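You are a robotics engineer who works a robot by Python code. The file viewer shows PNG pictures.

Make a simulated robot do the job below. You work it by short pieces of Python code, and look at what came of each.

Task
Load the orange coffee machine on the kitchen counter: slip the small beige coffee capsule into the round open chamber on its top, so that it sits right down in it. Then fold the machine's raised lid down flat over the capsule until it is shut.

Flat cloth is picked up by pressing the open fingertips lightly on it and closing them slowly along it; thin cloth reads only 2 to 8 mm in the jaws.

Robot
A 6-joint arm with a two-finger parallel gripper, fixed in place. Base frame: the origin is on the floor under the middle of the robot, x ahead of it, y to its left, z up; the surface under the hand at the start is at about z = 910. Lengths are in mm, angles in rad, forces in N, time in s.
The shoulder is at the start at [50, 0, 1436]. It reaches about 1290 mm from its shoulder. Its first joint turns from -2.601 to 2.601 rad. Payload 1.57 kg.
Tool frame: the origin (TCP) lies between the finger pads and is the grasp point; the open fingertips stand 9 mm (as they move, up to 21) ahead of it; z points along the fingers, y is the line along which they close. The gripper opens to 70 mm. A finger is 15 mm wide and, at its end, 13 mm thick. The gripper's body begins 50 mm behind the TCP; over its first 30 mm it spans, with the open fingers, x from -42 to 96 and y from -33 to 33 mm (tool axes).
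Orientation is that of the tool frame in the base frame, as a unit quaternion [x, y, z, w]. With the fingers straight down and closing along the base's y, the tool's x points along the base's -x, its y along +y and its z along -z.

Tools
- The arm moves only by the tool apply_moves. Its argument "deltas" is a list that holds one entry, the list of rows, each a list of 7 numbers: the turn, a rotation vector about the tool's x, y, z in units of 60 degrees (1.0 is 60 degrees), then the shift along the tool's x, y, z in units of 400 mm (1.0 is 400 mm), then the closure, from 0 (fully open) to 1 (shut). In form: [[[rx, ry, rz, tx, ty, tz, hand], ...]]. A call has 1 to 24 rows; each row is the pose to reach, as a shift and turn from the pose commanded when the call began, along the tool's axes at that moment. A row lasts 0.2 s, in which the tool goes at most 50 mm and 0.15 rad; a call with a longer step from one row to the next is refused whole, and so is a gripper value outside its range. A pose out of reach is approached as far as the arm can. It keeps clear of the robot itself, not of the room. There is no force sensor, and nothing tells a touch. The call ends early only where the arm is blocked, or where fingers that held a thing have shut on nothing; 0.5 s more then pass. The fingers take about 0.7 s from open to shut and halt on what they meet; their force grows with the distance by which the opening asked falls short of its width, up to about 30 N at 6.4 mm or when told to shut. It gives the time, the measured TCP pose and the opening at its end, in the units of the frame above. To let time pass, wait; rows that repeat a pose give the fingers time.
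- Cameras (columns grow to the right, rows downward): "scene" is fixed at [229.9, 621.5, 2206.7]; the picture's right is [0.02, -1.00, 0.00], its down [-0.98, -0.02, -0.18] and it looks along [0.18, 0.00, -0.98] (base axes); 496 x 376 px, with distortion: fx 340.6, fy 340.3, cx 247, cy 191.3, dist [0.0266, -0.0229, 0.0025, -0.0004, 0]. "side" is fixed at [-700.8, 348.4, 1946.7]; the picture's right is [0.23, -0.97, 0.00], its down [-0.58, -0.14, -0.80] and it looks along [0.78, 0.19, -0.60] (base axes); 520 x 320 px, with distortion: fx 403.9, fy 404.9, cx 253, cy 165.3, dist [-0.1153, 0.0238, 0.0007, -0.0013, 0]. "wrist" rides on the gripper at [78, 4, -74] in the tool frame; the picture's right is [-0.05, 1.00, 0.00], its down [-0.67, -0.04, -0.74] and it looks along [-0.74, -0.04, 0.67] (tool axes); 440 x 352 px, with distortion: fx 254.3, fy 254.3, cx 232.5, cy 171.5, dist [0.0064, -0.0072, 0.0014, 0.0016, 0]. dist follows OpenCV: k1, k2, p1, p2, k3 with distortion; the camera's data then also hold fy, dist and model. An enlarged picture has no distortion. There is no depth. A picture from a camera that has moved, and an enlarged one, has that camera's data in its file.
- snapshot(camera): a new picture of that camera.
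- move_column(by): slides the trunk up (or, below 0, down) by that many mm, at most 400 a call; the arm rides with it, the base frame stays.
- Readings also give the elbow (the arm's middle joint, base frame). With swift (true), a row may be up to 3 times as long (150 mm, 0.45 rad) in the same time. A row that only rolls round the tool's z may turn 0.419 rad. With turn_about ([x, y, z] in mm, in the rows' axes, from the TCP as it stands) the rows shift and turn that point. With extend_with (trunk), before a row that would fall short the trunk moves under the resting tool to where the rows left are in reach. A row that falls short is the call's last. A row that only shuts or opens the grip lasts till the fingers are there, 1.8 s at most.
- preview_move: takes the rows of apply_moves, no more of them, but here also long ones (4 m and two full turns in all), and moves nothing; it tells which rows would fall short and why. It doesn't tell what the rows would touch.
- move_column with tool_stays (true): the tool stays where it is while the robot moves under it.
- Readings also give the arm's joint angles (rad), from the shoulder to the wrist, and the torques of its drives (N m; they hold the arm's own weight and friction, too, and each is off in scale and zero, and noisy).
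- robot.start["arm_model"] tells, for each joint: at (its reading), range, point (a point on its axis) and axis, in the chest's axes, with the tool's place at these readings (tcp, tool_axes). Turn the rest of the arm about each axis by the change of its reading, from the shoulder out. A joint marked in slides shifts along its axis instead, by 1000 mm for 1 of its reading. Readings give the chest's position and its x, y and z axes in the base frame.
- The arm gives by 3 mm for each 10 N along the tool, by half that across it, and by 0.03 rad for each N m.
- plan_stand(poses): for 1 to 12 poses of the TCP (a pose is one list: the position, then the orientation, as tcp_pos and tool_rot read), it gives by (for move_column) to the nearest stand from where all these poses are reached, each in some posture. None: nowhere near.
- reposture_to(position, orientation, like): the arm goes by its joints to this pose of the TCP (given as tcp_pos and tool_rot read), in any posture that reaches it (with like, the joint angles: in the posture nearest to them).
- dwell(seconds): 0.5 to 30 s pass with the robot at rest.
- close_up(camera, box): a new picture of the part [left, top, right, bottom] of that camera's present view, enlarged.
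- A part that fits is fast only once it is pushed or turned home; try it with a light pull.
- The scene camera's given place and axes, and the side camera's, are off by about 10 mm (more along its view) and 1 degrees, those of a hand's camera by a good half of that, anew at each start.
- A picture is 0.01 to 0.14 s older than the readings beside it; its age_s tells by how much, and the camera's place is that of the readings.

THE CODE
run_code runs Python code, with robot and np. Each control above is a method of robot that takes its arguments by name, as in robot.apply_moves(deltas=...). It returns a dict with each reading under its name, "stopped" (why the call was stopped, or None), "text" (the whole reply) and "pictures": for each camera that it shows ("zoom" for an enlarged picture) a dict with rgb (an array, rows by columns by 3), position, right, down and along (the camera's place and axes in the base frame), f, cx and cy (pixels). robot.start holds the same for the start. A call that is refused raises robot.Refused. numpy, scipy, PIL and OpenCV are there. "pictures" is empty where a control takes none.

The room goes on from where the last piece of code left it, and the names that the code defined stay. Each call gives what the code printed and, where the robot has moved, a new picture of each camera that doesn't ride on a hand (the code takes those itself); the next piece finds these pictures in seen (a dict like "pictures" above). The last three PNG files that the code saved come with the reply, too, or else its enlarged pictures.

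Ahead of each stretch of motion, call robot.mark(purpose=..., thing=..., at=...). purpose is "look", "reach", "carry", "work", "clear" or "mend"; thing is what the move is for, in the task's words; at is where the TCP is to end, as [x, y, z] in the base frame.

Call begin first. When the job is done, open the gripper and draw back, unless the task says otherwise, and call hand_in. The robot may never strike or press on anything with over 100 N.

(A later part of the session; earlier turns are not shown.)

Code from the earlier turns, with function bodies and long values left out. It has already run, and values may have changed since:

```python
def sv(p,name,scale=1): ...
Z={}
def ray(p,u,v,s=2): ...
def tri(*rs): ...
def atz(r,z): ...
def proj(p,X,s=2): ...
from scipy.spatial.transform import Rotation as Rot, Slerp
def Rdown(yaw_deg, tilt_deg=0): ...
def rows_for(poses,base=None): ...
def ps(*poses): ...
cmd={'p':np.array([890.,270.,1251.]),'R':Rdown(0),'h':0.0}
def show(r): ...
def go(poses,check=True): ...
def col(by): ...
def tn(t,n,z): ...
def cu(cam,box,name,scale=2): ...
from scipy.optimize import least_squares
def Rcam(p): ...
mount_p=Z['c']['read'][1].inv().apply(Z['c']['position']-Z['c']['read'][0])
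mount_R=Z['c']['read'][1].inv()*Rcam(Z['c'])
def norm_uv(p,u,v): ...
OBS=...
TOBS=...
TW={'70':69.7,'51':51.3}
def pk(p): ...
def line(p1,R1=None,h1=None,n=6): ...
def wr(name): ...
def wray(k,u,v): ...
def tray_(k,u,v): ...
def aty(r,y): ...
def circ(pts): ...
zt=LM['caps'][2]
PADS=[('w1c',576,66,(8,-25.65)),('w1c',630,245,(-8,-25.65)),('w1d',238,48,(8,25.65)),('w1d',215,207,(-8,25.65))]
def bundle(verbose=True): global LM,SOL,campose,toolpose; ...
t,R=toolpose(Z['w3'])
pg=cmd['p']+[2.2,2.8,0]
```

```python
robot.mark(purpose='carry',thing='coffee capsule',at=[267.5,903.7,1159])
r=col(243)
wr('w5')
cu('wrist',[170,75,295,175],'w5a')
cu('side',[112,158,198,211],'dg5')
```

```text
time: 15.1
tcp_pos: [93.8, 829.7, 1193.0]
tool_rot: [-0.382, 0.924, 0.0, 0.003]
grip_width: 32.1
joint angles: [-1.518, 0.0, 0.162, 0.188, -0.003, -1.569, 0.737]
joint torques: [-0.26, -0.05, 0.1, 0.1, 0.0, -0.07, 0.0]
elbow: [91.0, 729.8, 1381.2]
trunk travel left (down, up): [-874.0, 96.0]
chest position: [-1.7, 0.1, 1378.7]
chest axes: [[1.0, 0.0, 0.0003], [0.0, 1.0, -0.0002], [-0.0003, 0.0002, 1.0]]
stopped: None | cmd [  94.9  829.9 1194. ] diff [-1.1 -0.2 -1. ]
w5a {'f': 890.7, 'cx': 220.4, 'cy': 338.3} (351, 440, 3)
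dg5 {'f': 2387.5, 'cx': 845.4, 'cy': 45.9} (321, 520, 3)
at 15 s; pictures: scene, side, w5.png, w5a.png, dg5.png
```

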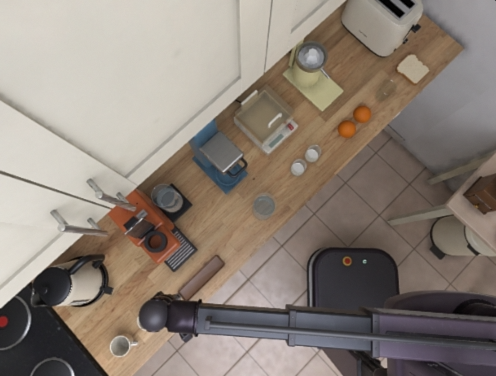

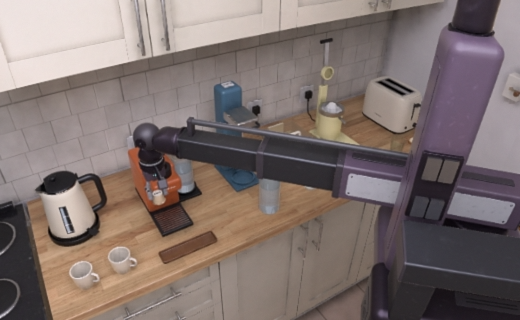

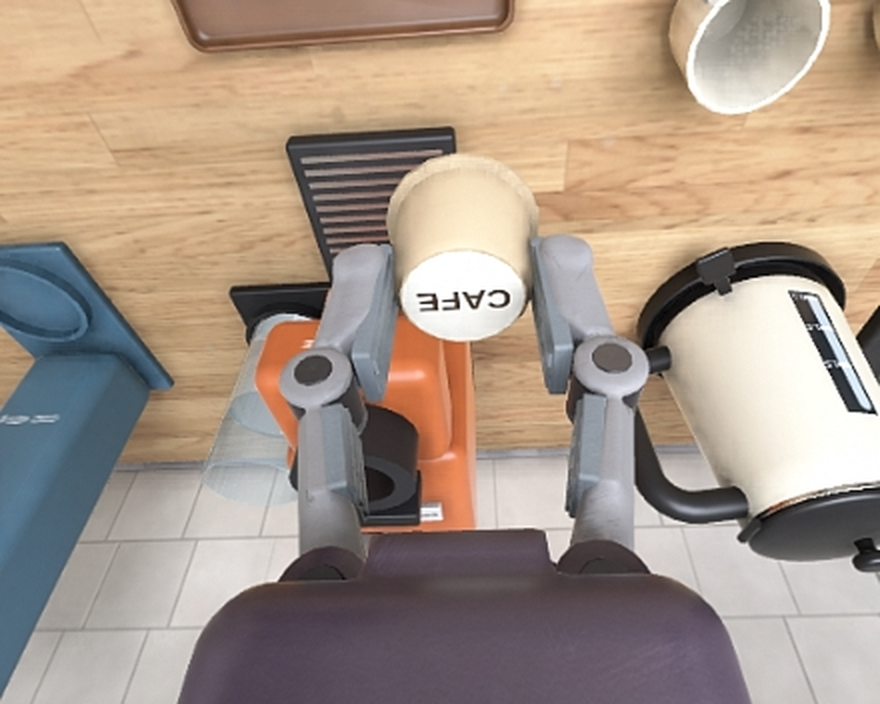

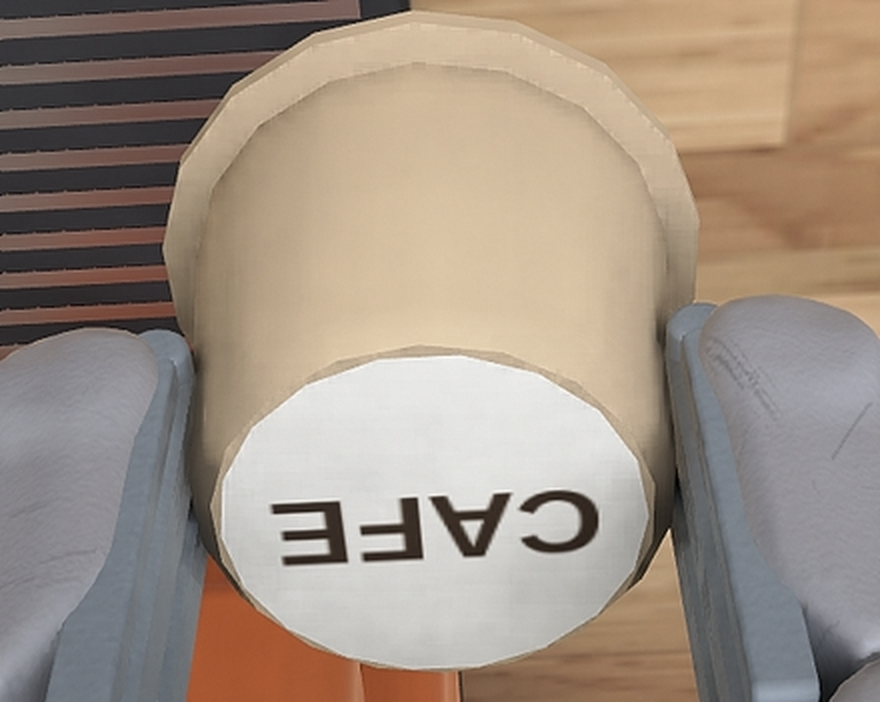

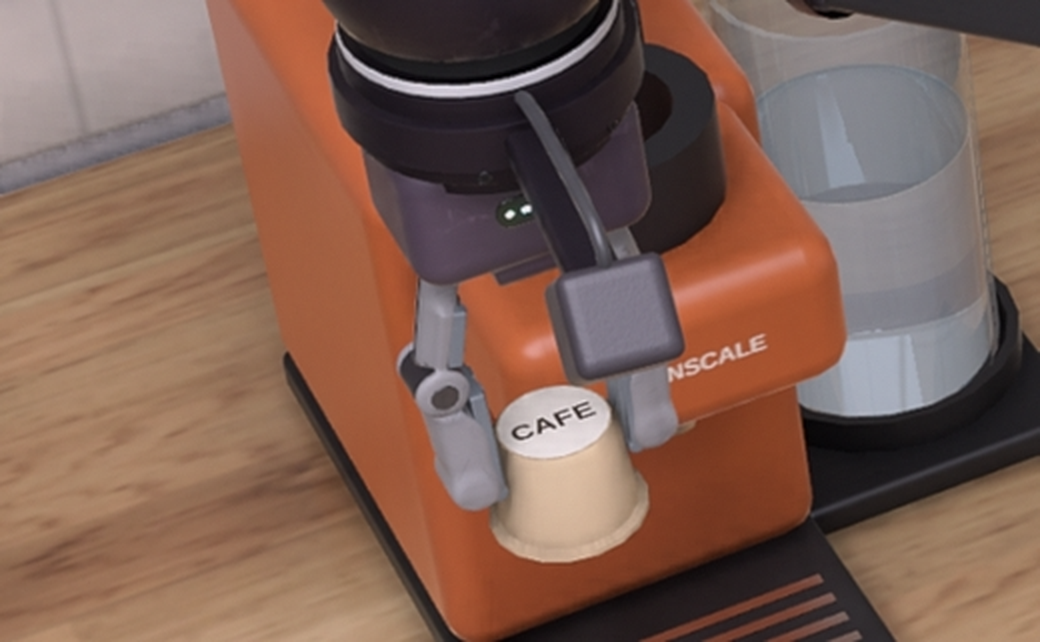

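```python
TOBS['32']=[('w4',1,612,357),('w4',-1,312,369),('dg4',1,396,373),('dg5',1,445,398)];TW['32']=32.1
OBS['st1L']+=[('w4',424,467,2)];OBS['st1R']+=[('w4',167,474,2),('w5',301,161,2)]
bundle()
def atz_t(r,z): o,d=r;return o+d*(z-o[2])/d[2]
for z in (10,11,12): print(z,'label',circ([atz_t(tray_('w5a',*q),z) for q in [(222,520),(646,510),(455,355),(440,668),(305,386),(600,405),(270,618),(600,610)]]))
for z in (38,39,40,41): print(z,'flange',circ([atz_t(tray_('w5a',*q),z) for q in [(163,250),(180,170),(230,98),(313,46),(415,23),(515,33),(606,72),(668,138),(699,220),(174,325)]]))
fc=circ([atz_t(tray_('w5a',*q),39) for q in [(163,250),(180,170),(230,98),(313,46),(415,23),(515,33),(606,72),(668,138),(699,220),(174,325)]])[0]
tc=LM['cham']-Rdown(45).apply([fc[0],fc[1],0]);tgt=np.array([tc[0]+0.6,tc[1]+0.2,cmd['p'][2]]);print('target',tgt)
assert np.linalg.norm(tgt[:2]-[267.5,903.7])<4
r=go(line(tgt,n=8))
wr('w6')
cu('wrist',[150,15,310,143],'w6a')
cu('side',[117,138,203,191],'dg6')
```

```text
cost 19.8184896790955 n 109
scene [ -1.   -5.2 -10.1  -3.6   6.6  -3.3] side [-4.7  1.5  3.1  1.4  0.4 -4.1] 
wrist [-1.2 -1.2 -0.9 11.   2.4  5. ] [0.8 0.3 0.7 3.1 2.7 1.7]
 pose [  91.4  827.5 1249.4] [ 0.3 -0.2 -0.  -0.4  1.  -0.9]
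 pose [ 91.6 825.6 994. ] [-0.2  1.2  0.9  0.6 -0.3  0.2]
 pose [  93.8  829.7 1193. ] [ 0.  -0.4 -0.2  0.2  0.6  0.2]
 pose [ 93.9 829.9 949.9] [ 0.3 -0.3 -0.2 -0.   0.8  1.2]
 pose [ 214.3  710.5 1250.4] [-0.5 -0.4 -0.8 -0.2 -0.5 -1. ]
 pose [ 889.7  270.  1251.1] [ 0.1  0.2  0.2 -0.1  0.1 -0.3]
st1L [176.9 883.7 926.9] [1.  1.  1.2]
st1R [247.7 813.  927. ] [1.  0.9 1.2]
st10R [311.5 877.2 926.2] [1.1 1.  1.3]
st10L [240.5 947.4 926.7] [1.2 1.2 1.5]
st5L [205.4 912.2 926.4] [1.1 1.1 1.4]
st5R [275.9 841.3 926.8] [1.1 1.  1.3]
dot [ 391.   978.2 1106.7] [1.2 1.  1.4]
knot [526.3 592.1 905.2] [1.3 1.1 2. ]
plank [470.7 657.6 907.4] [1.9 1.2 2.5]
ring [541.7 694.9 926.1] [1.4 1.1 1.8]
H [ 212.2  880.4 1083.2] [0.9 0.9 1.1]
cham [ 267.1  903.8 1136.9] [1.1 0.9 1.2]
caps [ 93.6 829.6 939. ] [1.  1.  1.4]
lidL [ 285.6  969.2 1222.5] [1.4 1.2 1.6]
lidR [ 331.7  921.9 1223.2] [1.5 1.2 2. ]
pins [  8.1  10.8 -26.4 -19.1 -14.8] [0.8 0.2 0.6 0.7 0.7]
[('cham', 'w2b', array([-4.4,  0.5])), ('51', 'w1d', array([-2.6,  2.1])), ('32', 'w4', array([ 3.6, -0.5])), ('pad', 'w1c', array([0.2, 4.1]))]
10 label (array([0., 0.]), np.float64(26.8), np.float64(0.17))
11 label (array([-0.9, -0. ]), np.float64(27.1), np.float64(0.17))
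12 label (array([-1.8, -0.1]), np.float64(27.4), np.float64(0.17))
38 flange (array([-1. , -0.1]), np.float64(39.7), np.float64(0.09))
39 flange (array([-1.7, -0.1]), np.float64(40.1), np.float64(0.09))
40 flange (array([-2.4, -0.1]), np.float64(40.5), np.float64(0.1))
41 flange (array([-3. , -0.2]), np.float64(40.8), np.float64(0.1))
target [ 266.4  902.9 1194. ]
time: 17.0
tcp_pos: [266.2, 902.9, 1192.8]
tool_rot: [-0.382, 0.924, 0.0, 0.002]
grip_width: 32.1
joint angles: [-1.337, 0.0, 0.211, 0.236, -0.002, -1.569, 0.553]
joint torques: [-0.34, -0.04, -0.71, -0.7, -0.07, 0.05, 0.0]
elbow: [243.9, 805.4, 1381.3]
joints allow a turn about the tool's z of: [2.443, -3.491]
trunk travel left (down, up): [-874.0, 96.0]
chest position: [0.5, -1.0, 1378.7]
chest axes: [[1.0, 0.0, -0.0001], [0.0, 1.0, -0.0001], [0.0001, 0.0001, 1.0]]
stopped: None | cmd [ 266.4  902.9 1194. ] diff [-0.2  0.  -1.2]
w6a {'f': 694.8, 'cx': 227.2, 'cy': 428.5} (351, 440, 3)
dg6 {'f': 2394.8, 'cx': 816.6, 'cy': 165.5} (321, 520, 3)
at 17 s; pictures: scene, side, w6.png, w6a.png, dg6.png
```

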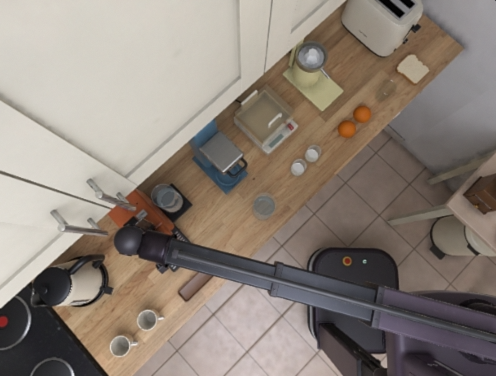

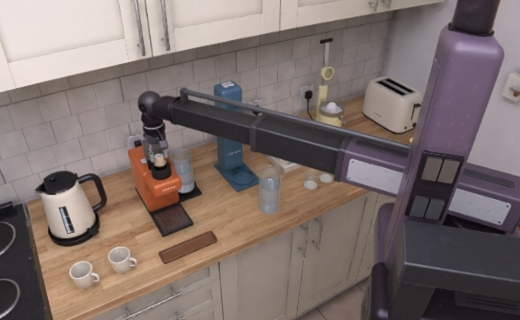

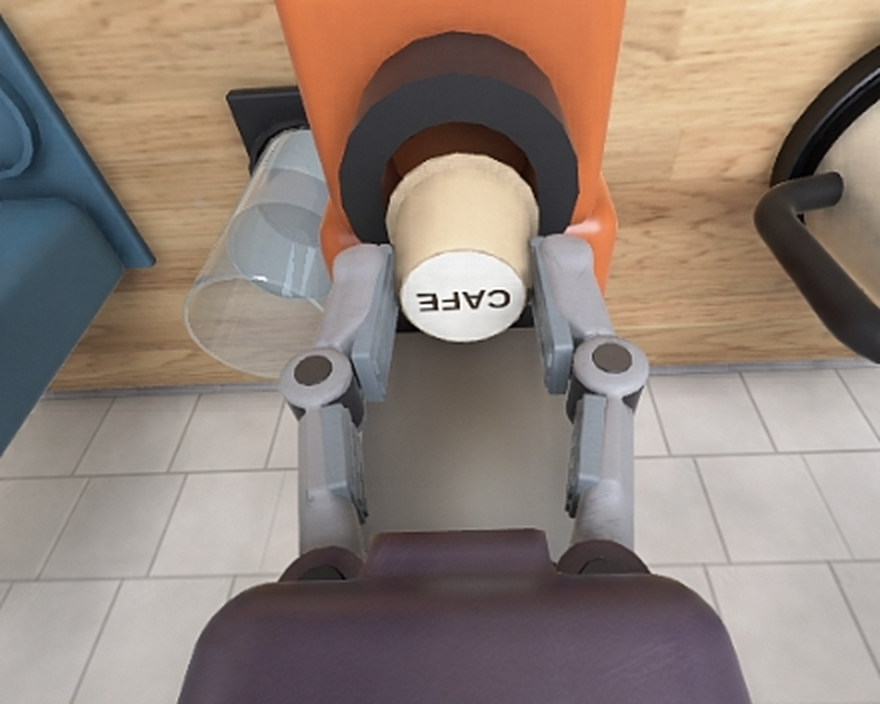

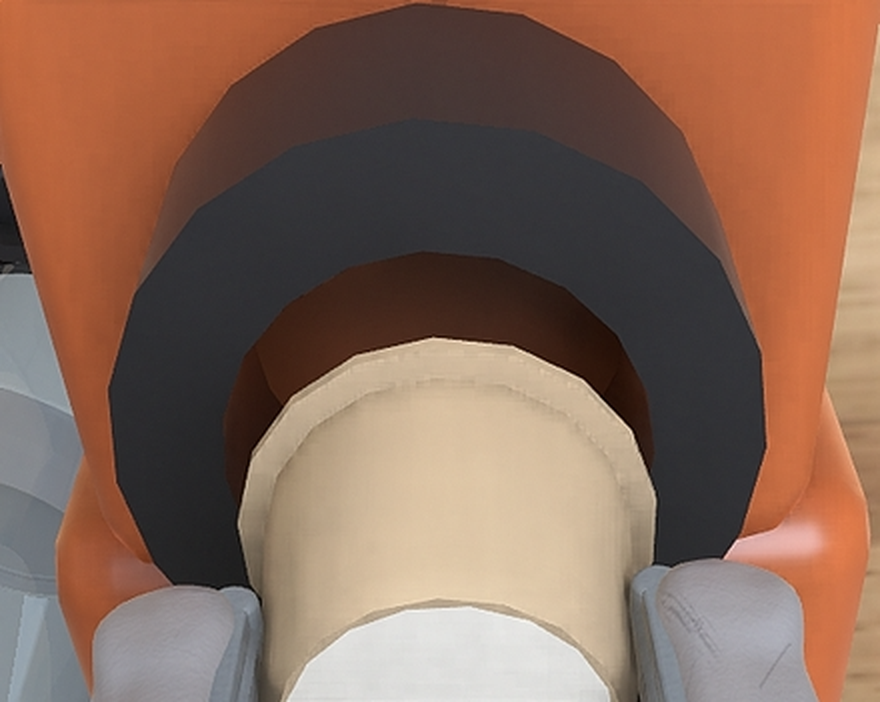

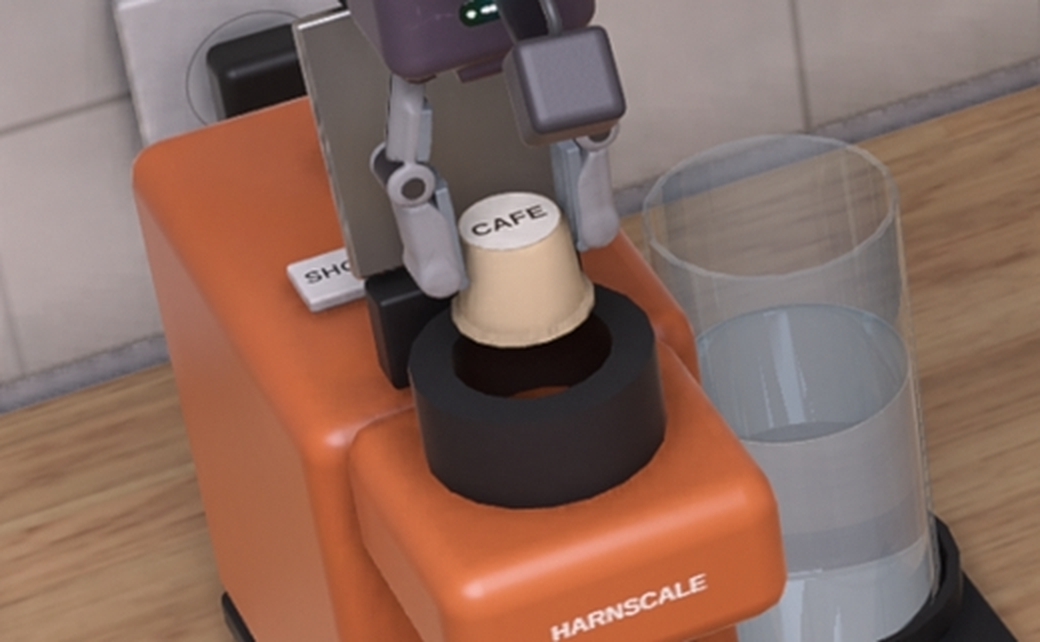

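```python
inner=[(223,420),(243,357),(288,305),(350,268),(424,251),(500,257),(568,287),(621,334),(650,395),(653,462),(229,485)]
outer=[(108,392),(134,294),(197,208),(293,147),(412,118),(531,131),(640,179),(720,256),(763,352),(767,445),(115,485)]
base=[(176,165),(231,87),(317,29),(420,3),(524,15),(617,62),(682,133)]
for z in (52,54,55,56,57,58): print(z,circ([atz_t(tray_('w6a',*q),z) for q in inner]),circ([atz_t(tray_('w6a',*q),z) for q in outer]))
for z in (83,85,86,87,89): print(z,circ([atz_t(tray_('w6a',*q),z) for q in base]))
print('outer scene',circ([atz(wray('s1',*q),LM['cham'][2]) for q in [(400,503),(661,503),(530,372),(530,635)]]))
TOBS['32']+=[('dg6',1,413,187)]
bundle()
t,R=toolpose(Z['w6']);print('cham in tool',R.inv().apply(LM['cham']-t),'vertical in tool',R.inv().apply([0,0,-1])*100)
# side view: capsule label centre and flange
for z in (9,10,11,12): print(z,atz_t(tray_('dg6',509,221),z),atz_t(tray_('dg5',554,422),z))
for s,pp in [(-1,[(188,338)]),(1,[(676,310)])]: print('tip',[aty(tray_('w5a',*q),s*32.1/2) for q in pp])
```

```text
52 (array([-0.9, -0.9]), np.float64(43.6), np.float64(0.12)) (array([-1.2, -1. ]), np.float64(66.4), np.float64(0.09))
54 (array([-2.1, -1. ]), np.float64(44.3), np.float64(0.12)) (array([-2.4, -1.1]), np.float64(67.5), np.float64(0.09))
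55 (array([-2.8, -1. ]), np.float64(44.7), np.float64(0.12)) (array([-3. , -1.1]), np.float64(68.0), np.float64(0.09))
56 (array([-3.4, -1. ]), np.float64(45.0), np.float64(0.12)) (array([-3.6, -1.1]), np.float64(68.5), np.float64(0.09))
57 (array([-4. , -1.1]), np.float64(45.4), np.float64(0.12)) (array([-4.3, -1.2]), np.float64(69.1), np.float64(0.09))
58 (array([-4.6, -1.1]), np.float64(45.8), np.float64(0.13)) (array([-4.9, -1.2]), np.float64(69.6), np.float64(0.09))
83 (array([-1.7, -1. ]), np.float64(66.7), np.float64(0.04))
85 (array([-2.7, -1. ]), np.float64(67.6), np.float64(0.04))
86 (array([-3.2, -1.1]), np.float64(68.0), np.float64(0.04))
87 (array([-3.7, -1.1]), np.float64(68.5), np.float64(0.04))
89 (array([-4.7, -1.2]), np.float64(69.3), np.float64(0.04))
outer scene (array([267.2, 903.5]), np.float64(67.5), np.float64(0.01))
cost 19.882940356908104 n 111
scene [ -1.2  -5.3 -10.   -3.7   6.8  -3.3] side [-4.9  1.3  3.2  1.2  0.6 -4.2] 
wrist [-1.2 -1.2 -0.9 11.2  2.2  5. ] [0.8 0.3 0.7 3.  2.6 1.7]
 pose [  91.4  827.5 1249.4] [ 0.3 -0.2 -0.1 -0.4  0.9 -0.9]
 pose [ 91.6 825.6 994. ] [-0.2  1.1  0.8  0.6 -0.3  0.2]
 pose [  93.8  829.7 1193. ] [ 0.  -0.4 -0.2  0.2  0.6  0.2]
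 pose [ 93.9 829.9 949.9] [ 0.3 -0.3 -0.2 -0.   0.8  1.2]
 pose [ 214.3  710.5 1250.4] [-0.5 -0.4 -0.8 -0.2 -0.5 -1. ]
 pose [ 266.2  902.9 1192.8] [ 0.1  0.1  0.2  0.   0.1 -0. ]
 pose [ 889.7  270.  1251.1] [ 0.1  0.2  0.2 -0.2  0.  -0.3]
st1L [176.9 883.6 926.9] [1.  1.  1.2]
st1R [247.6 812.9 927. ] [1.  0.9 1.2]
st10R [311.5 877.1 926.2] [1.1 1.  1.3]
st10L [240.4 947.3 926.7] [1.2 1.2 1.5]
st5L [205.4 912.1 926.4] [1.  1.  1.4]
st5R [275.8 841.2 926.8] [1.1 0.9 1.3]
dot [ 391.   978.1 1106.6] [1.2 1.  1.4]
knot [526.2 592.  905.2] [1.3 1.  2. ]
plank [470.6 657.5 907.4] [1.9 1.2 2.5]
ring [541.6 694.8 926.1] [1.4 1.  1.8]
H [ 212.2  880.3 1083.1] [0.9 0.8 1. ]
cham [ 267.   903.7 1136.9] [1.1 0.9 1.2]
caps [ 93.5 829.5 939.1] [1.  0.9 1.4]
lidL [ 285.6  969.1 1222.4] [1.4 1.2 1.6]
lidR [ 331.7  921.9 1223.1] [1.5 1.2 1.9]
pins [  8.1  10.8 -26.4 -19.1 -14.8] [0.8 0.2 0.6 0.7 0.7]
[('cham', 'w2b', array([-4.4,  0.4])), ('51', 'w1d', array([-2.6,  2. ])), ('32', 'w4', array([ 3.6, -0.4])), ('pad', 'w1c', array([0.3, 4.2]))]
cham in tool [-0.9  0.1 56.1] vertical in tool [  0.4   0.1 100. ]
9 [2.7 1.3 9. ] [1.9 0.8 9. ]
10 [ 1.3  0.9 10. ] [ 0.7  0.5 10. ]
11 [-0.1  0.6 11. ] [-0.5  0.2 11. ]
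12 [-1.5  0.2 12. ] [-1.6 -0.1 12. ]
tip [array([  4.9, -16.1,  24.1])]
tip [array([ 6.5, 16.1, 22.3])]
at 17 s; pictures: none, as the robot has not moved
```

```python
r=go([(cmd['p']+cmd['R'].apply([-1.2,-0.9,0]),cmd['R'],cmd['h'])])
cu('wrist',[150,15,310,143],'w7a')
cu('side',[117,138,203,191],'dg7')
```

```text
time: 17.4
tcp_pos: [266.6, 902.7, 1192.8]
tool_rot: [-0.381, 0.924, 0.0, 0.002]
grip_width: 32.1
joint angles: [-1.335, 0.0, 0.211, 0.236, -0.003, -1.567, 0.553]
joint torques: [0.2, -0.06, 0.22, 0.21, 0.05, -0.07, -0.02]
elbow: [242.5, 806.0, 1377.5]
joints allow a turn about the tool's z of: [2.443, -3.491]
trunk travel left (down, up): [-874.0, 96.0]
chest position: [0.3, -1.0, 1378.7]
chest axes: [[1.0, 0.0, 0.0001], [0.0, 1.0, -0.0001], [-0.0001, 0.0001, 1.0]]
stopped: None | cmd [ 267.9  903.1 1194. ] diff [-1.3 -0.4 -1.2]
w7a {'f': 694.8, 'cx': 227.2, 'cy': 428.5} (351, 440, 3)
dg7 {'f': 2394.8, 'cx': 816.6, 'cy': 165.5} (321, 520, 3)
at 17 s; pictures: scene, side, w7a.png, dg7.png
```

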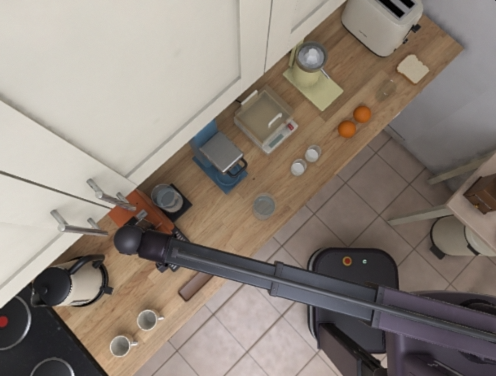

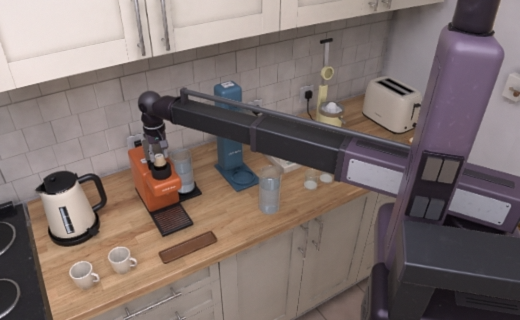

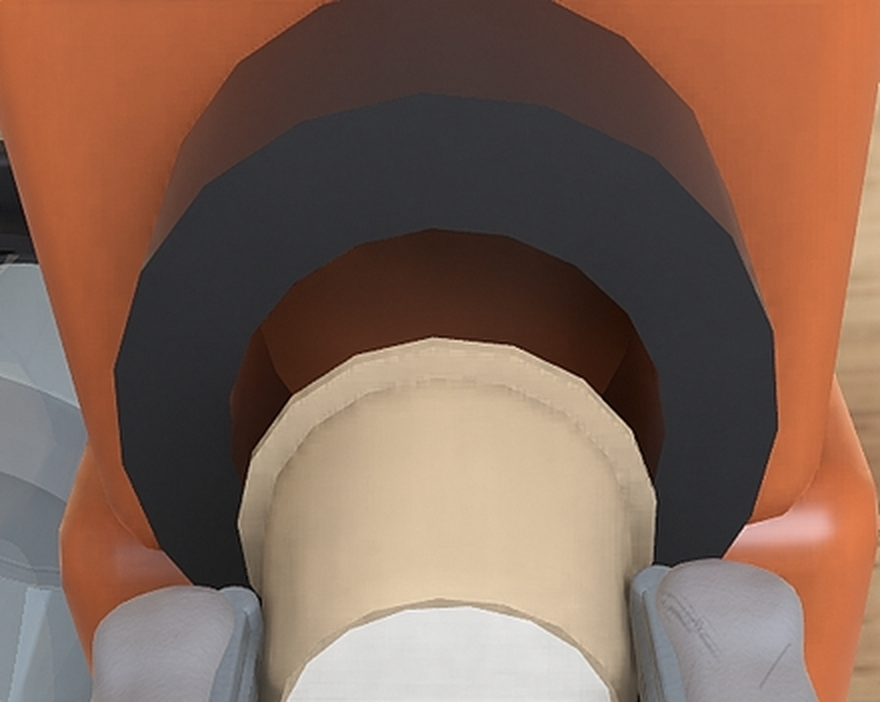

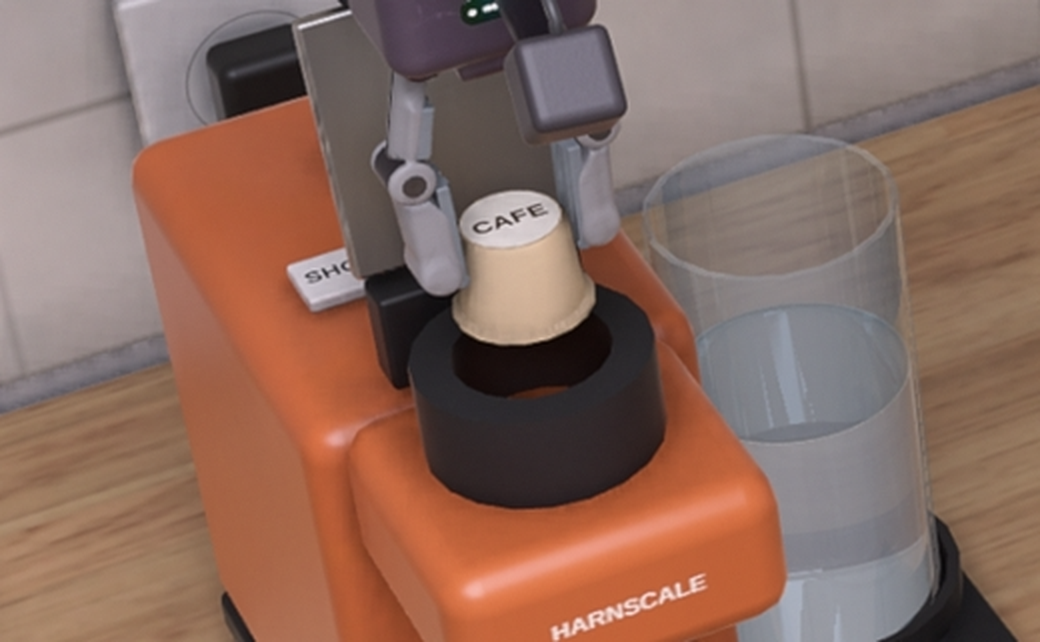

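```python
inner=[(230,400),(250,335),(295,283),(358,245),(433,228),(510,236),(578,266),(630,312),(659,374),(662,442),(235,467)]
outer=[(114,372),(141,272),(204,186),(301,123),(422,93),(543,106),(652,156),(731,233),(773,331),(777,428),(121,465)]
for z in (53,54,55,56): print(z,circ([atz_t(tray_('w7a',*q),z) for q in inner]),circ([atz_t(tray_('w7a',*q),z) for q in outer]))
cc=circ([atz_t(tray_('w7a',*q),55) for q in inner])[0]
off=cc-np.array([-1.3,-0.1]);print('offset',off)
if np.linalg.norm(off)<1.5:
    r=col(-32)
    wr('w8')
    cu('wrist',[140,55,320,199],'w8a')
    cu('side',[117,138,203,191],'dg8')
```

```text
53 (array([ 0.6, -0. ]), np.float64(43.8), np.float64(0.12)) (array([ 0.3, -0.1]), np.float64(66.6), np.float64(0.08))
54 (array([-0. , -0.1]), np.float64(44.1), np.float64(0.12)) (array([-0.3, -0.1]), np.float64(67.1), np.float64(0.08))
55 (array([-0.6, -0.1]), np.float64(44.5), np.float64(0.12)) (array([-0.9, -0.1]), np.float64(67.6), np.float64(0.08))
56 (array([-1.2, -0.1]), np.float64(44.8), np.float64(0.12)) (array([-1.5, -0.2]), np.float64(68.2), np.float64(0.08))
offset [ 0.7 -0. ]
time: 18.2
tcp_pos: [267.5, 903.0, 1160.6]
tool_rot: [-0.381, 0.924, 0.0, 0.002]
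grip_width: 32.1
joint angles: [-1.335, 0.0, 0.211, 0.236, -0.003, -1.567, 0.553]
joint torques: [-0.07, -0.05, -0.06, -0.05, 0.08, 0.0, -0.02]
elbow: [240.2, 805.8, 1346.5]
trunk travel left (down, up): [-842.0, 128.0]
chest position: [-0.9, 0.8, 1347.0]
chest axes: [[1.0, 0.0, 0.0001], [0.0, 1.0, -0.0002], [-0.0001, 0.0002, 1.0]]
stopped: None | cmd [ 267.9  903.1 1162. ] diff [-0.4 -0.1 -1.4]
w8a {'f': 618.5, 'cx': 226.6, 'cy': 283.8} (351, 440, 3)
dg8 {'f': 2394.8, 'cx': 816.6, 'cy': 165.5} (321, 520, 3)
at 18 s; pictures: scene, side, w8.png, w8a.png, dg8.png
```

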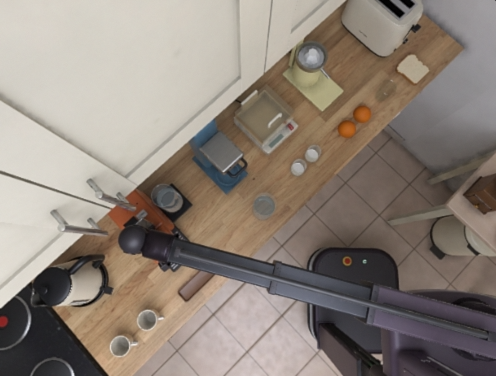

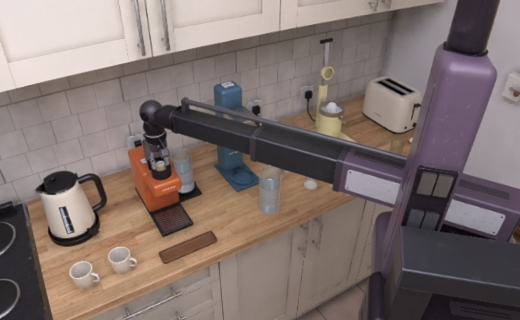

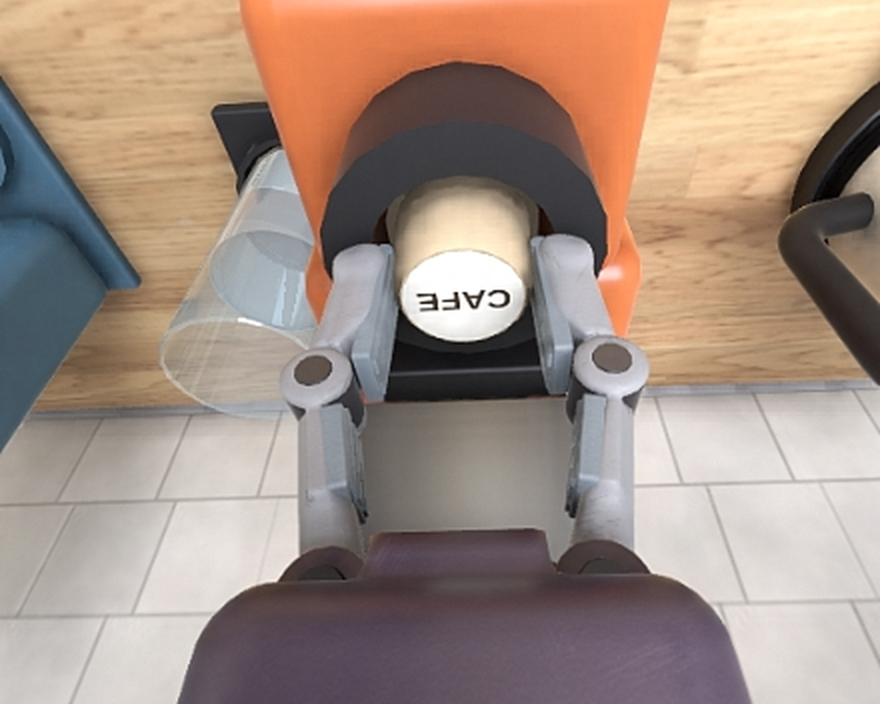

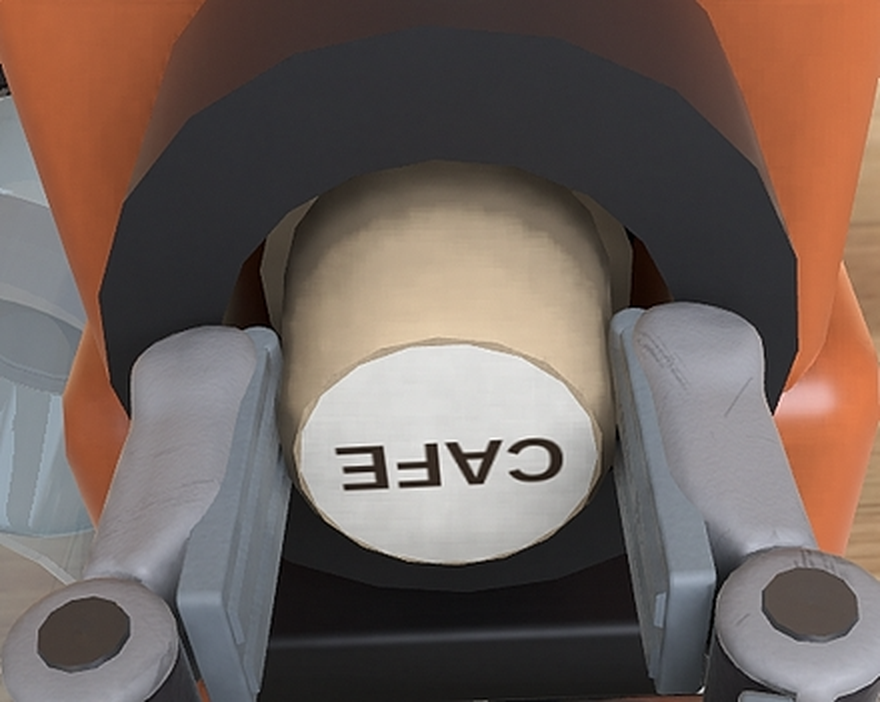

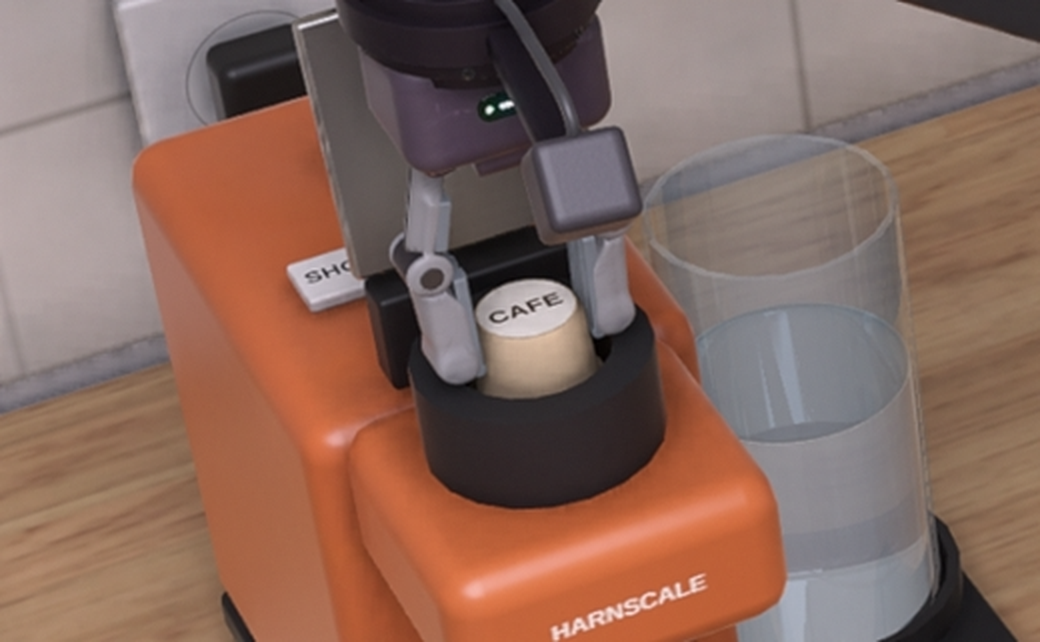

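```python
robot.mark(purpose='clear',thing='coffee capsule',at=[float(x) for x in cmd['p']])
r=go([(cmd['p'],cmd['R'],0.42)])
cu('wrist',[140,55,320,199],'w9a')
cu('side',[117,138,203,191],'dg9')
cu('wrist',[165,150,300,258],'w9b')
```

```text
time: 18.8
tcp_pos: [267.2, 902.9, 1160.9]
tool_rot: [-0.381, 0.924, 0.0, 0.001]
grip_width: 40.4
joint angles: [-1.335, 0.0, 0.211, 0.236, -0.003, -1.567, 0.553]
joint torques: [0.0, -0.03, -0.21, -0.3, -0.01, -0.02, 0.0]
elbow: [244.3, 806.2, 1349.4]
joints allow a turn about the tool's z of: [2.443, -3.491]
trunk travel left (down, up): [-842.0, 128.0]
chest position: [-0.9, 0.6, 1347.2]
chest axes: [[1.0, 0.0, 0.0002], [0.0, 1.0, 0.0], [-0.0002, 0.0, 1.0]]
stopped: None | cmd [ 267.9  903.1 1162. ] diff [-0.7 -0.2 -1.1]
w9a {'f': 618.5, 'cx': 226.6, 'cy': 283.8} (351, 440, 3)
dg9 {'f': 2394.8, 'cx': 816.6, 'cy': 165.5} (321, 520, 3)
w9b {'f': 826.4, 'cx': 220.1, 'cy': 70.0} (351, 440, 3)
at 19 s; pictures: scene, side, w9a.png, dg9.png, w9b.png
```

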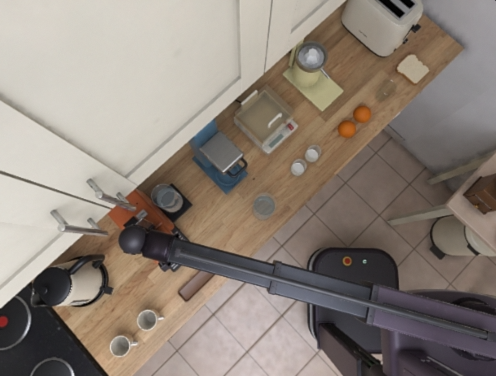

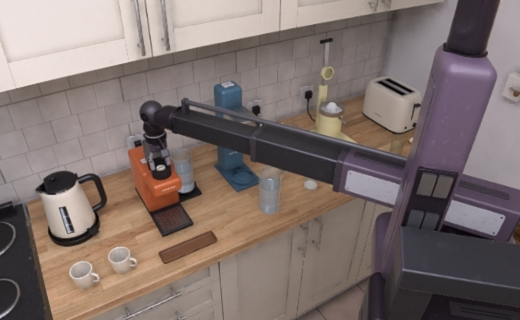

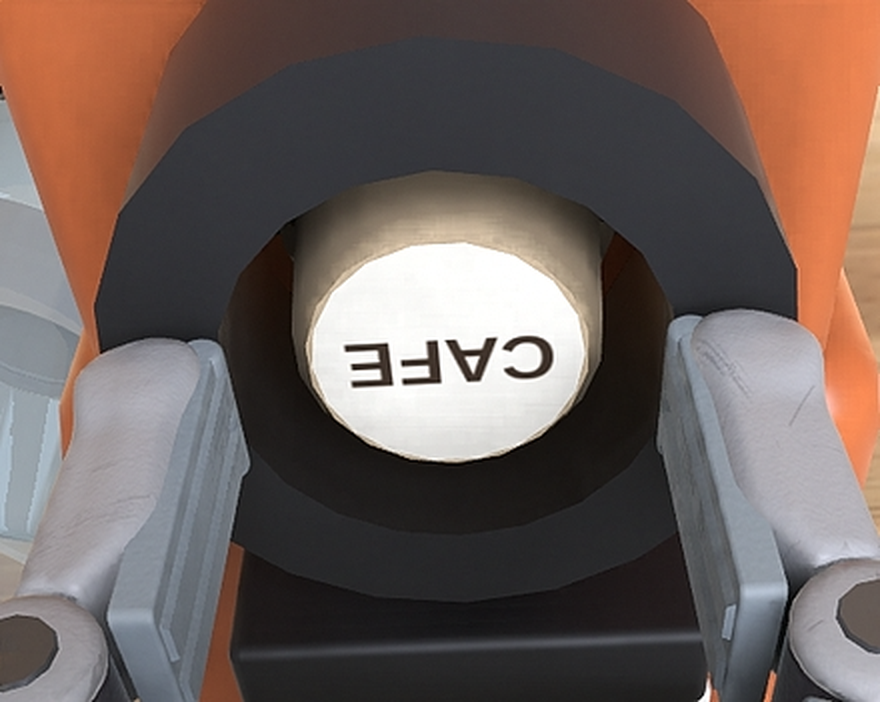

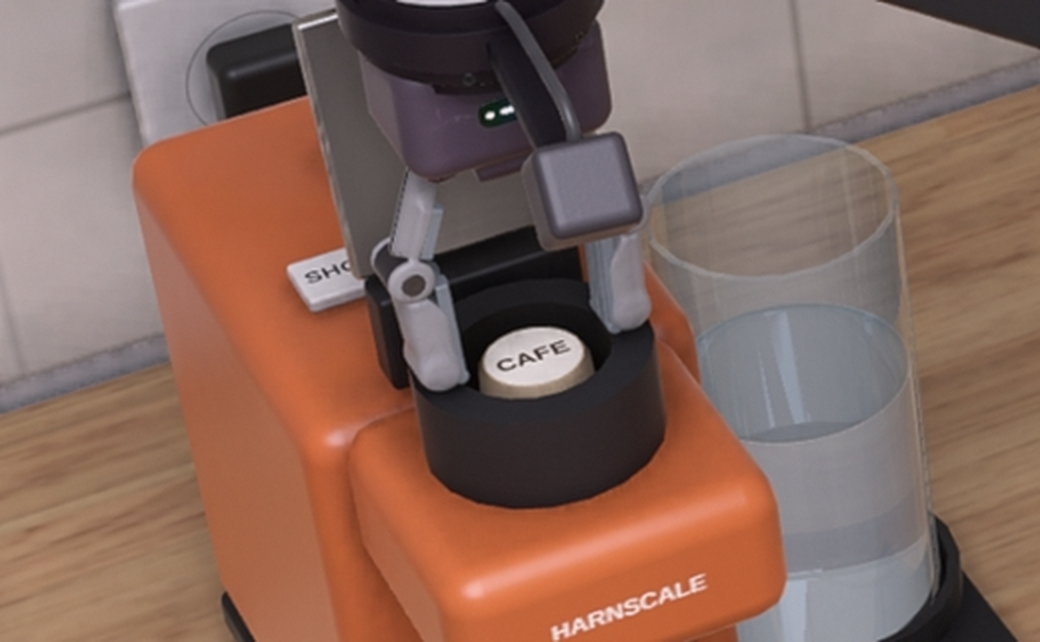

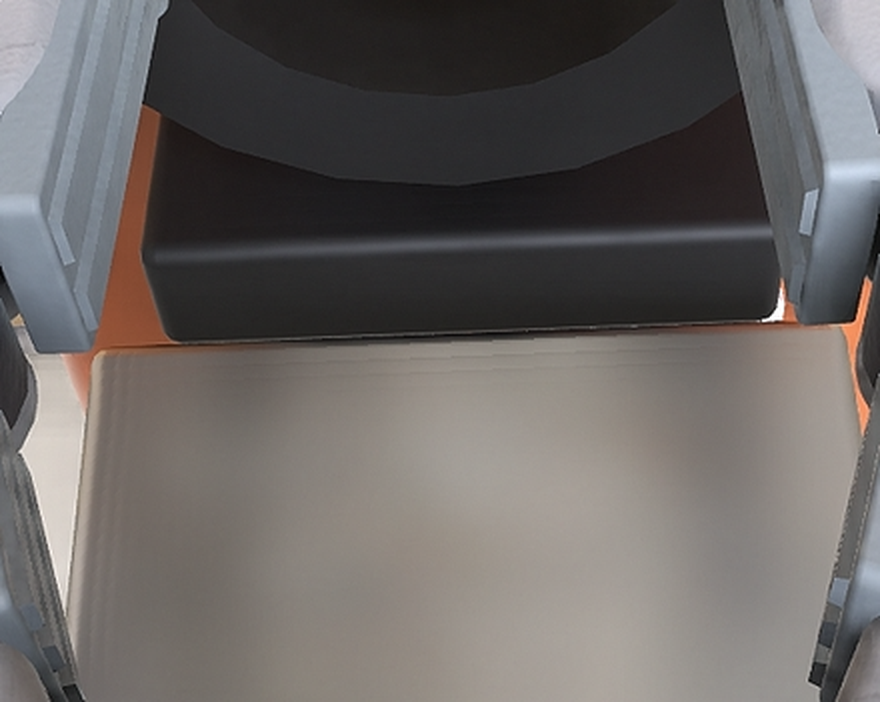

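```python
CH=LM['cham'].copy()
u=LM['st10R']-LM['st1R']+LM['st10L']-LM['st1L'];u[2]=0;MN=u/np.linalg.norm(u);MT=np.array([-MN[1],MN[0],0]);print('machine yaw',np.degrees(np.arctan2(MN[1],MN[0])))
def mc(X): X=np.array(X);return np.array([(X-CH)@MN,(X-CH)@MT,X[2]])
def mw(n,t,z): X=CH+MN*n+MT*t;X[2]=z;return X
for z in (24,26,28): print(z,circ([atz_t(tray_('w9a',*q),z) for q in [(312,355),(586,355),(450,242),(450,461),(362,268),(548,274),(345,425),(552,425)]]))
for z in (22,23,24): print(z,circ([atz_t(tray_('w9a',*q),z) for q in [(237,278),(285,225),(354,187),(433,170),(516,176),(591,206),(646,254),(672,317),(450,535),(330,511),(575,503)]]))
pts={'lid top L':[('s1',168,408),('d1',355,106),('dg6',297,22)],
'lid top R':[('s1',380,218),('d1',525,57)],
'lid bot L':[('s1',308,466),('d1',399,293),('w2b',583,424),('dg6',358,277),('w9b',842,328)],
'lid bot R':[('s1',503,287),('d1',563,243),('w2b',263,432),('w9b',93,352)],
'tab front L':[('s1',199,362),('d1',386,73)],
'tab front R':[('s1',325,250),('d1',486,43)],
'tab back L':[('s1',150,303),('d1',370,56)],
'tab back R':[('s1',274,193),('d1',467,27)],
'block front L':[('s1',336,461),('d1',418,311),('w2b',568,378)],
'block front R':[('s1',508,306),('d1',560,264),('w2b',289,385),('w9b',145,257),('w1d',252,580)],
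'block back R':[('w2b',297,418),('w9b',168,340),('w1d',250,610)],
'LONG far R':[('s1',390,113),('w1d',181,632)],
'LONG near R':[('s1',440,166),('w1d',182,597)],
}
for k,v in pts.items():
    x,e=tri(*[wray(*o) for o in v]);print(k,mc(x),e)
cu('scene',[45,165,145,241],'sc')
cu('side',[105,25,200,83],'dc')
for k,v in {'cab corner':[('s0',252,356),('d0',313,128)],'cab corner2':[('s0',528,146),('d0',553,79)],'hR':[('s0',267,418),('d0',342,115)],'hL':[('s0',213,467),('d0',296,124)]}.items():
    x,e=tri(*[wray(*o) for o in v]);print(k,mc(x),e)
```

```text
machine yaw 45.116571956252336
24 (array([0.6, 0.1]), np.float64(26.8), np.float64(0.08))
26 (array([-1. ,  0.1]), np.float64(27.3), np.float64(0.08))
28 (array([-2.5, -0. ]), np.float64(27.9), np.float64(0.08))
22 (array([0.2, 0. ]), np.float64(44.2), np.float64(0.16))
23 (array([-0.6, -0. ]), np.float64(44.7), np.float64(0.16))
24 (array([-1.4, -0.1]), np.float64(45.1), np.float64(0.16))
lid top L [  58.9   32.9 1223.8] [0.2, 0.6, 0.5]
lid top R [  58.5  -33.  1223.1] [0.0, 0.0]
lid bot L [  44.8   33.1 1146.7] [0.2, 0.2, 0.4, 0.1, 0.5]
lid bot R [  44.5  -33.3 1146.4] [0.1, 1.1, 0.1, 1.2]
tab front L [  59.8   19.1 1232.4] [0.1, 0.1]
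tab front R [  59.1  -19.7 1233.2] [0.3, 0.3]
tab back L [  79.5   18.9 1229.1] [0.1, 0.1]
tab back R [  79.   -19.2 1229.8] [0.4, 0.4]
block front L [  42.9   28.9 1136.9] [0.1, 1.0, 1.1]
block front R [  42.9  -29.9 1137. ] [0.7, 1.0, 1.1, 0.6, 0.9]
block back R [  54.8  -30.2 1137.7] [0.6, 0.6, 0.1]
LONG far R [ 110.   -37.9 1110.8] [0.3, 0.3]
LONG near R [  89.3  -38.9 1112.4] [0.9, 0.9]
sc {'f': 1682.7, 'cx': 994.4, 'cy': 130.7} (375, 496, 3)
dc {'f': 2107.5, 'cx': 796.4, 'cy': 752.3} (321, 520, 3)
cab corner [  95.1  -79.6 1467.6] [23.3, 23.3]
cab corner2 [  41.1 -491.  1498.4] [0.6, 0.6]
hR [   0.9  -75.3 1524.9] [0.4, 0.4]
hL [   0.7   -3.7 1525.1] [0.6, 0.6]
at 19 s; pictures: sc.png, dc.png
```

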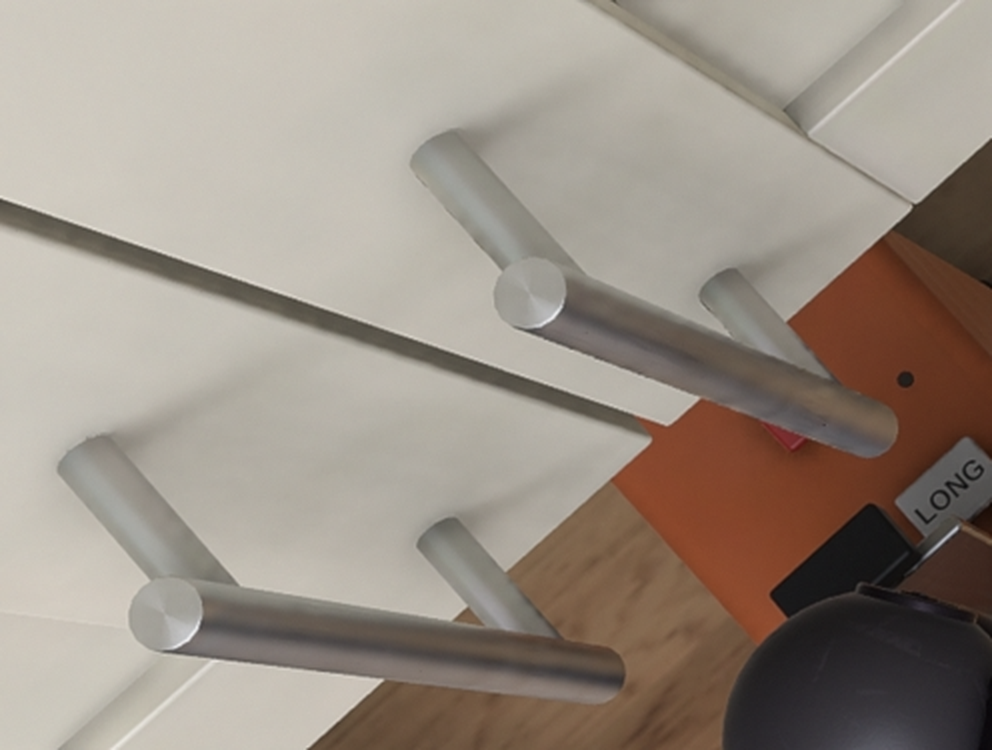

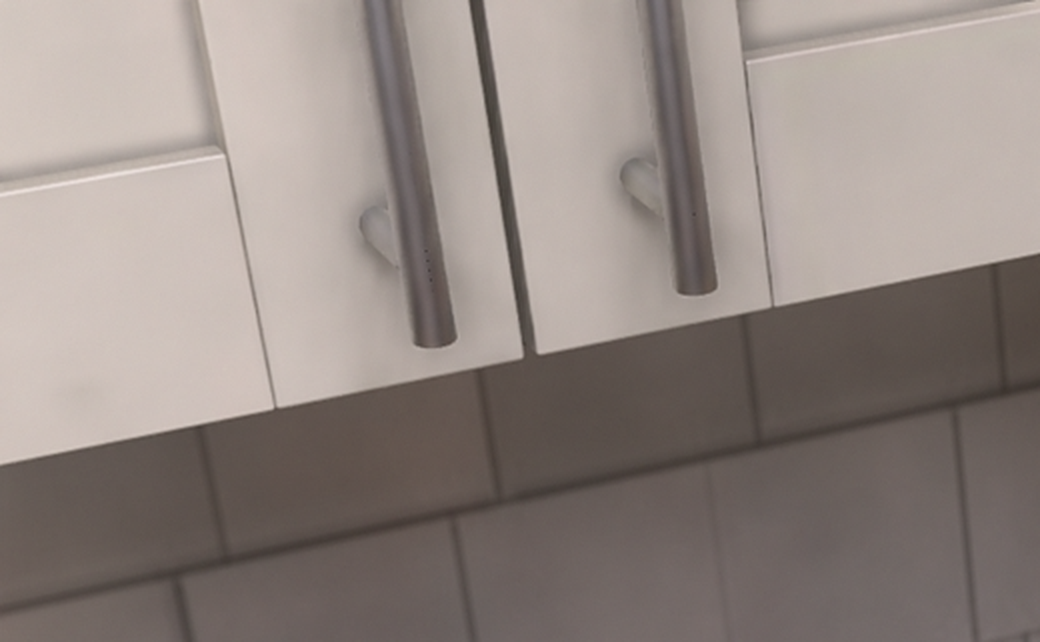

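```python
for k,v in {'cab1':[('sc',650,439),('dc',523,357)],'cab2':[('sc',914,205),('dc',773,306)],'hR':[('sc',868,428),('dc',696,287)],'hL':[('sc',596,675),('dc',435,339)]}.items():
    x,e=tri(*[wray(*o) for o in v]);print(k,mc(x),e)
cu('side',[125,85,225,146],'dw')
cu('scene',[105,205,205,281],'sw')
```

```text
cab1 [  39.8  -37.  1499.8] [0.2, 0.2]
cab2 [  39.4 -110.9 1499.9] [0.1, 0.1]
hR [   1.2  -75.6 1524.7] [0.2, 0.2]
hL [   1.    -2.6 1524.8] [0.2, 0.2]
dw {'f': 2059.9, 'cx': 662.6, 'cy': 417.2} (321, 520, 3)
sw {'f': 1682.7, 'cx': 700.3, 'cy': -66.7} (375, 496, 3)
at 19 s; pictures: dw.png, sw.png
```

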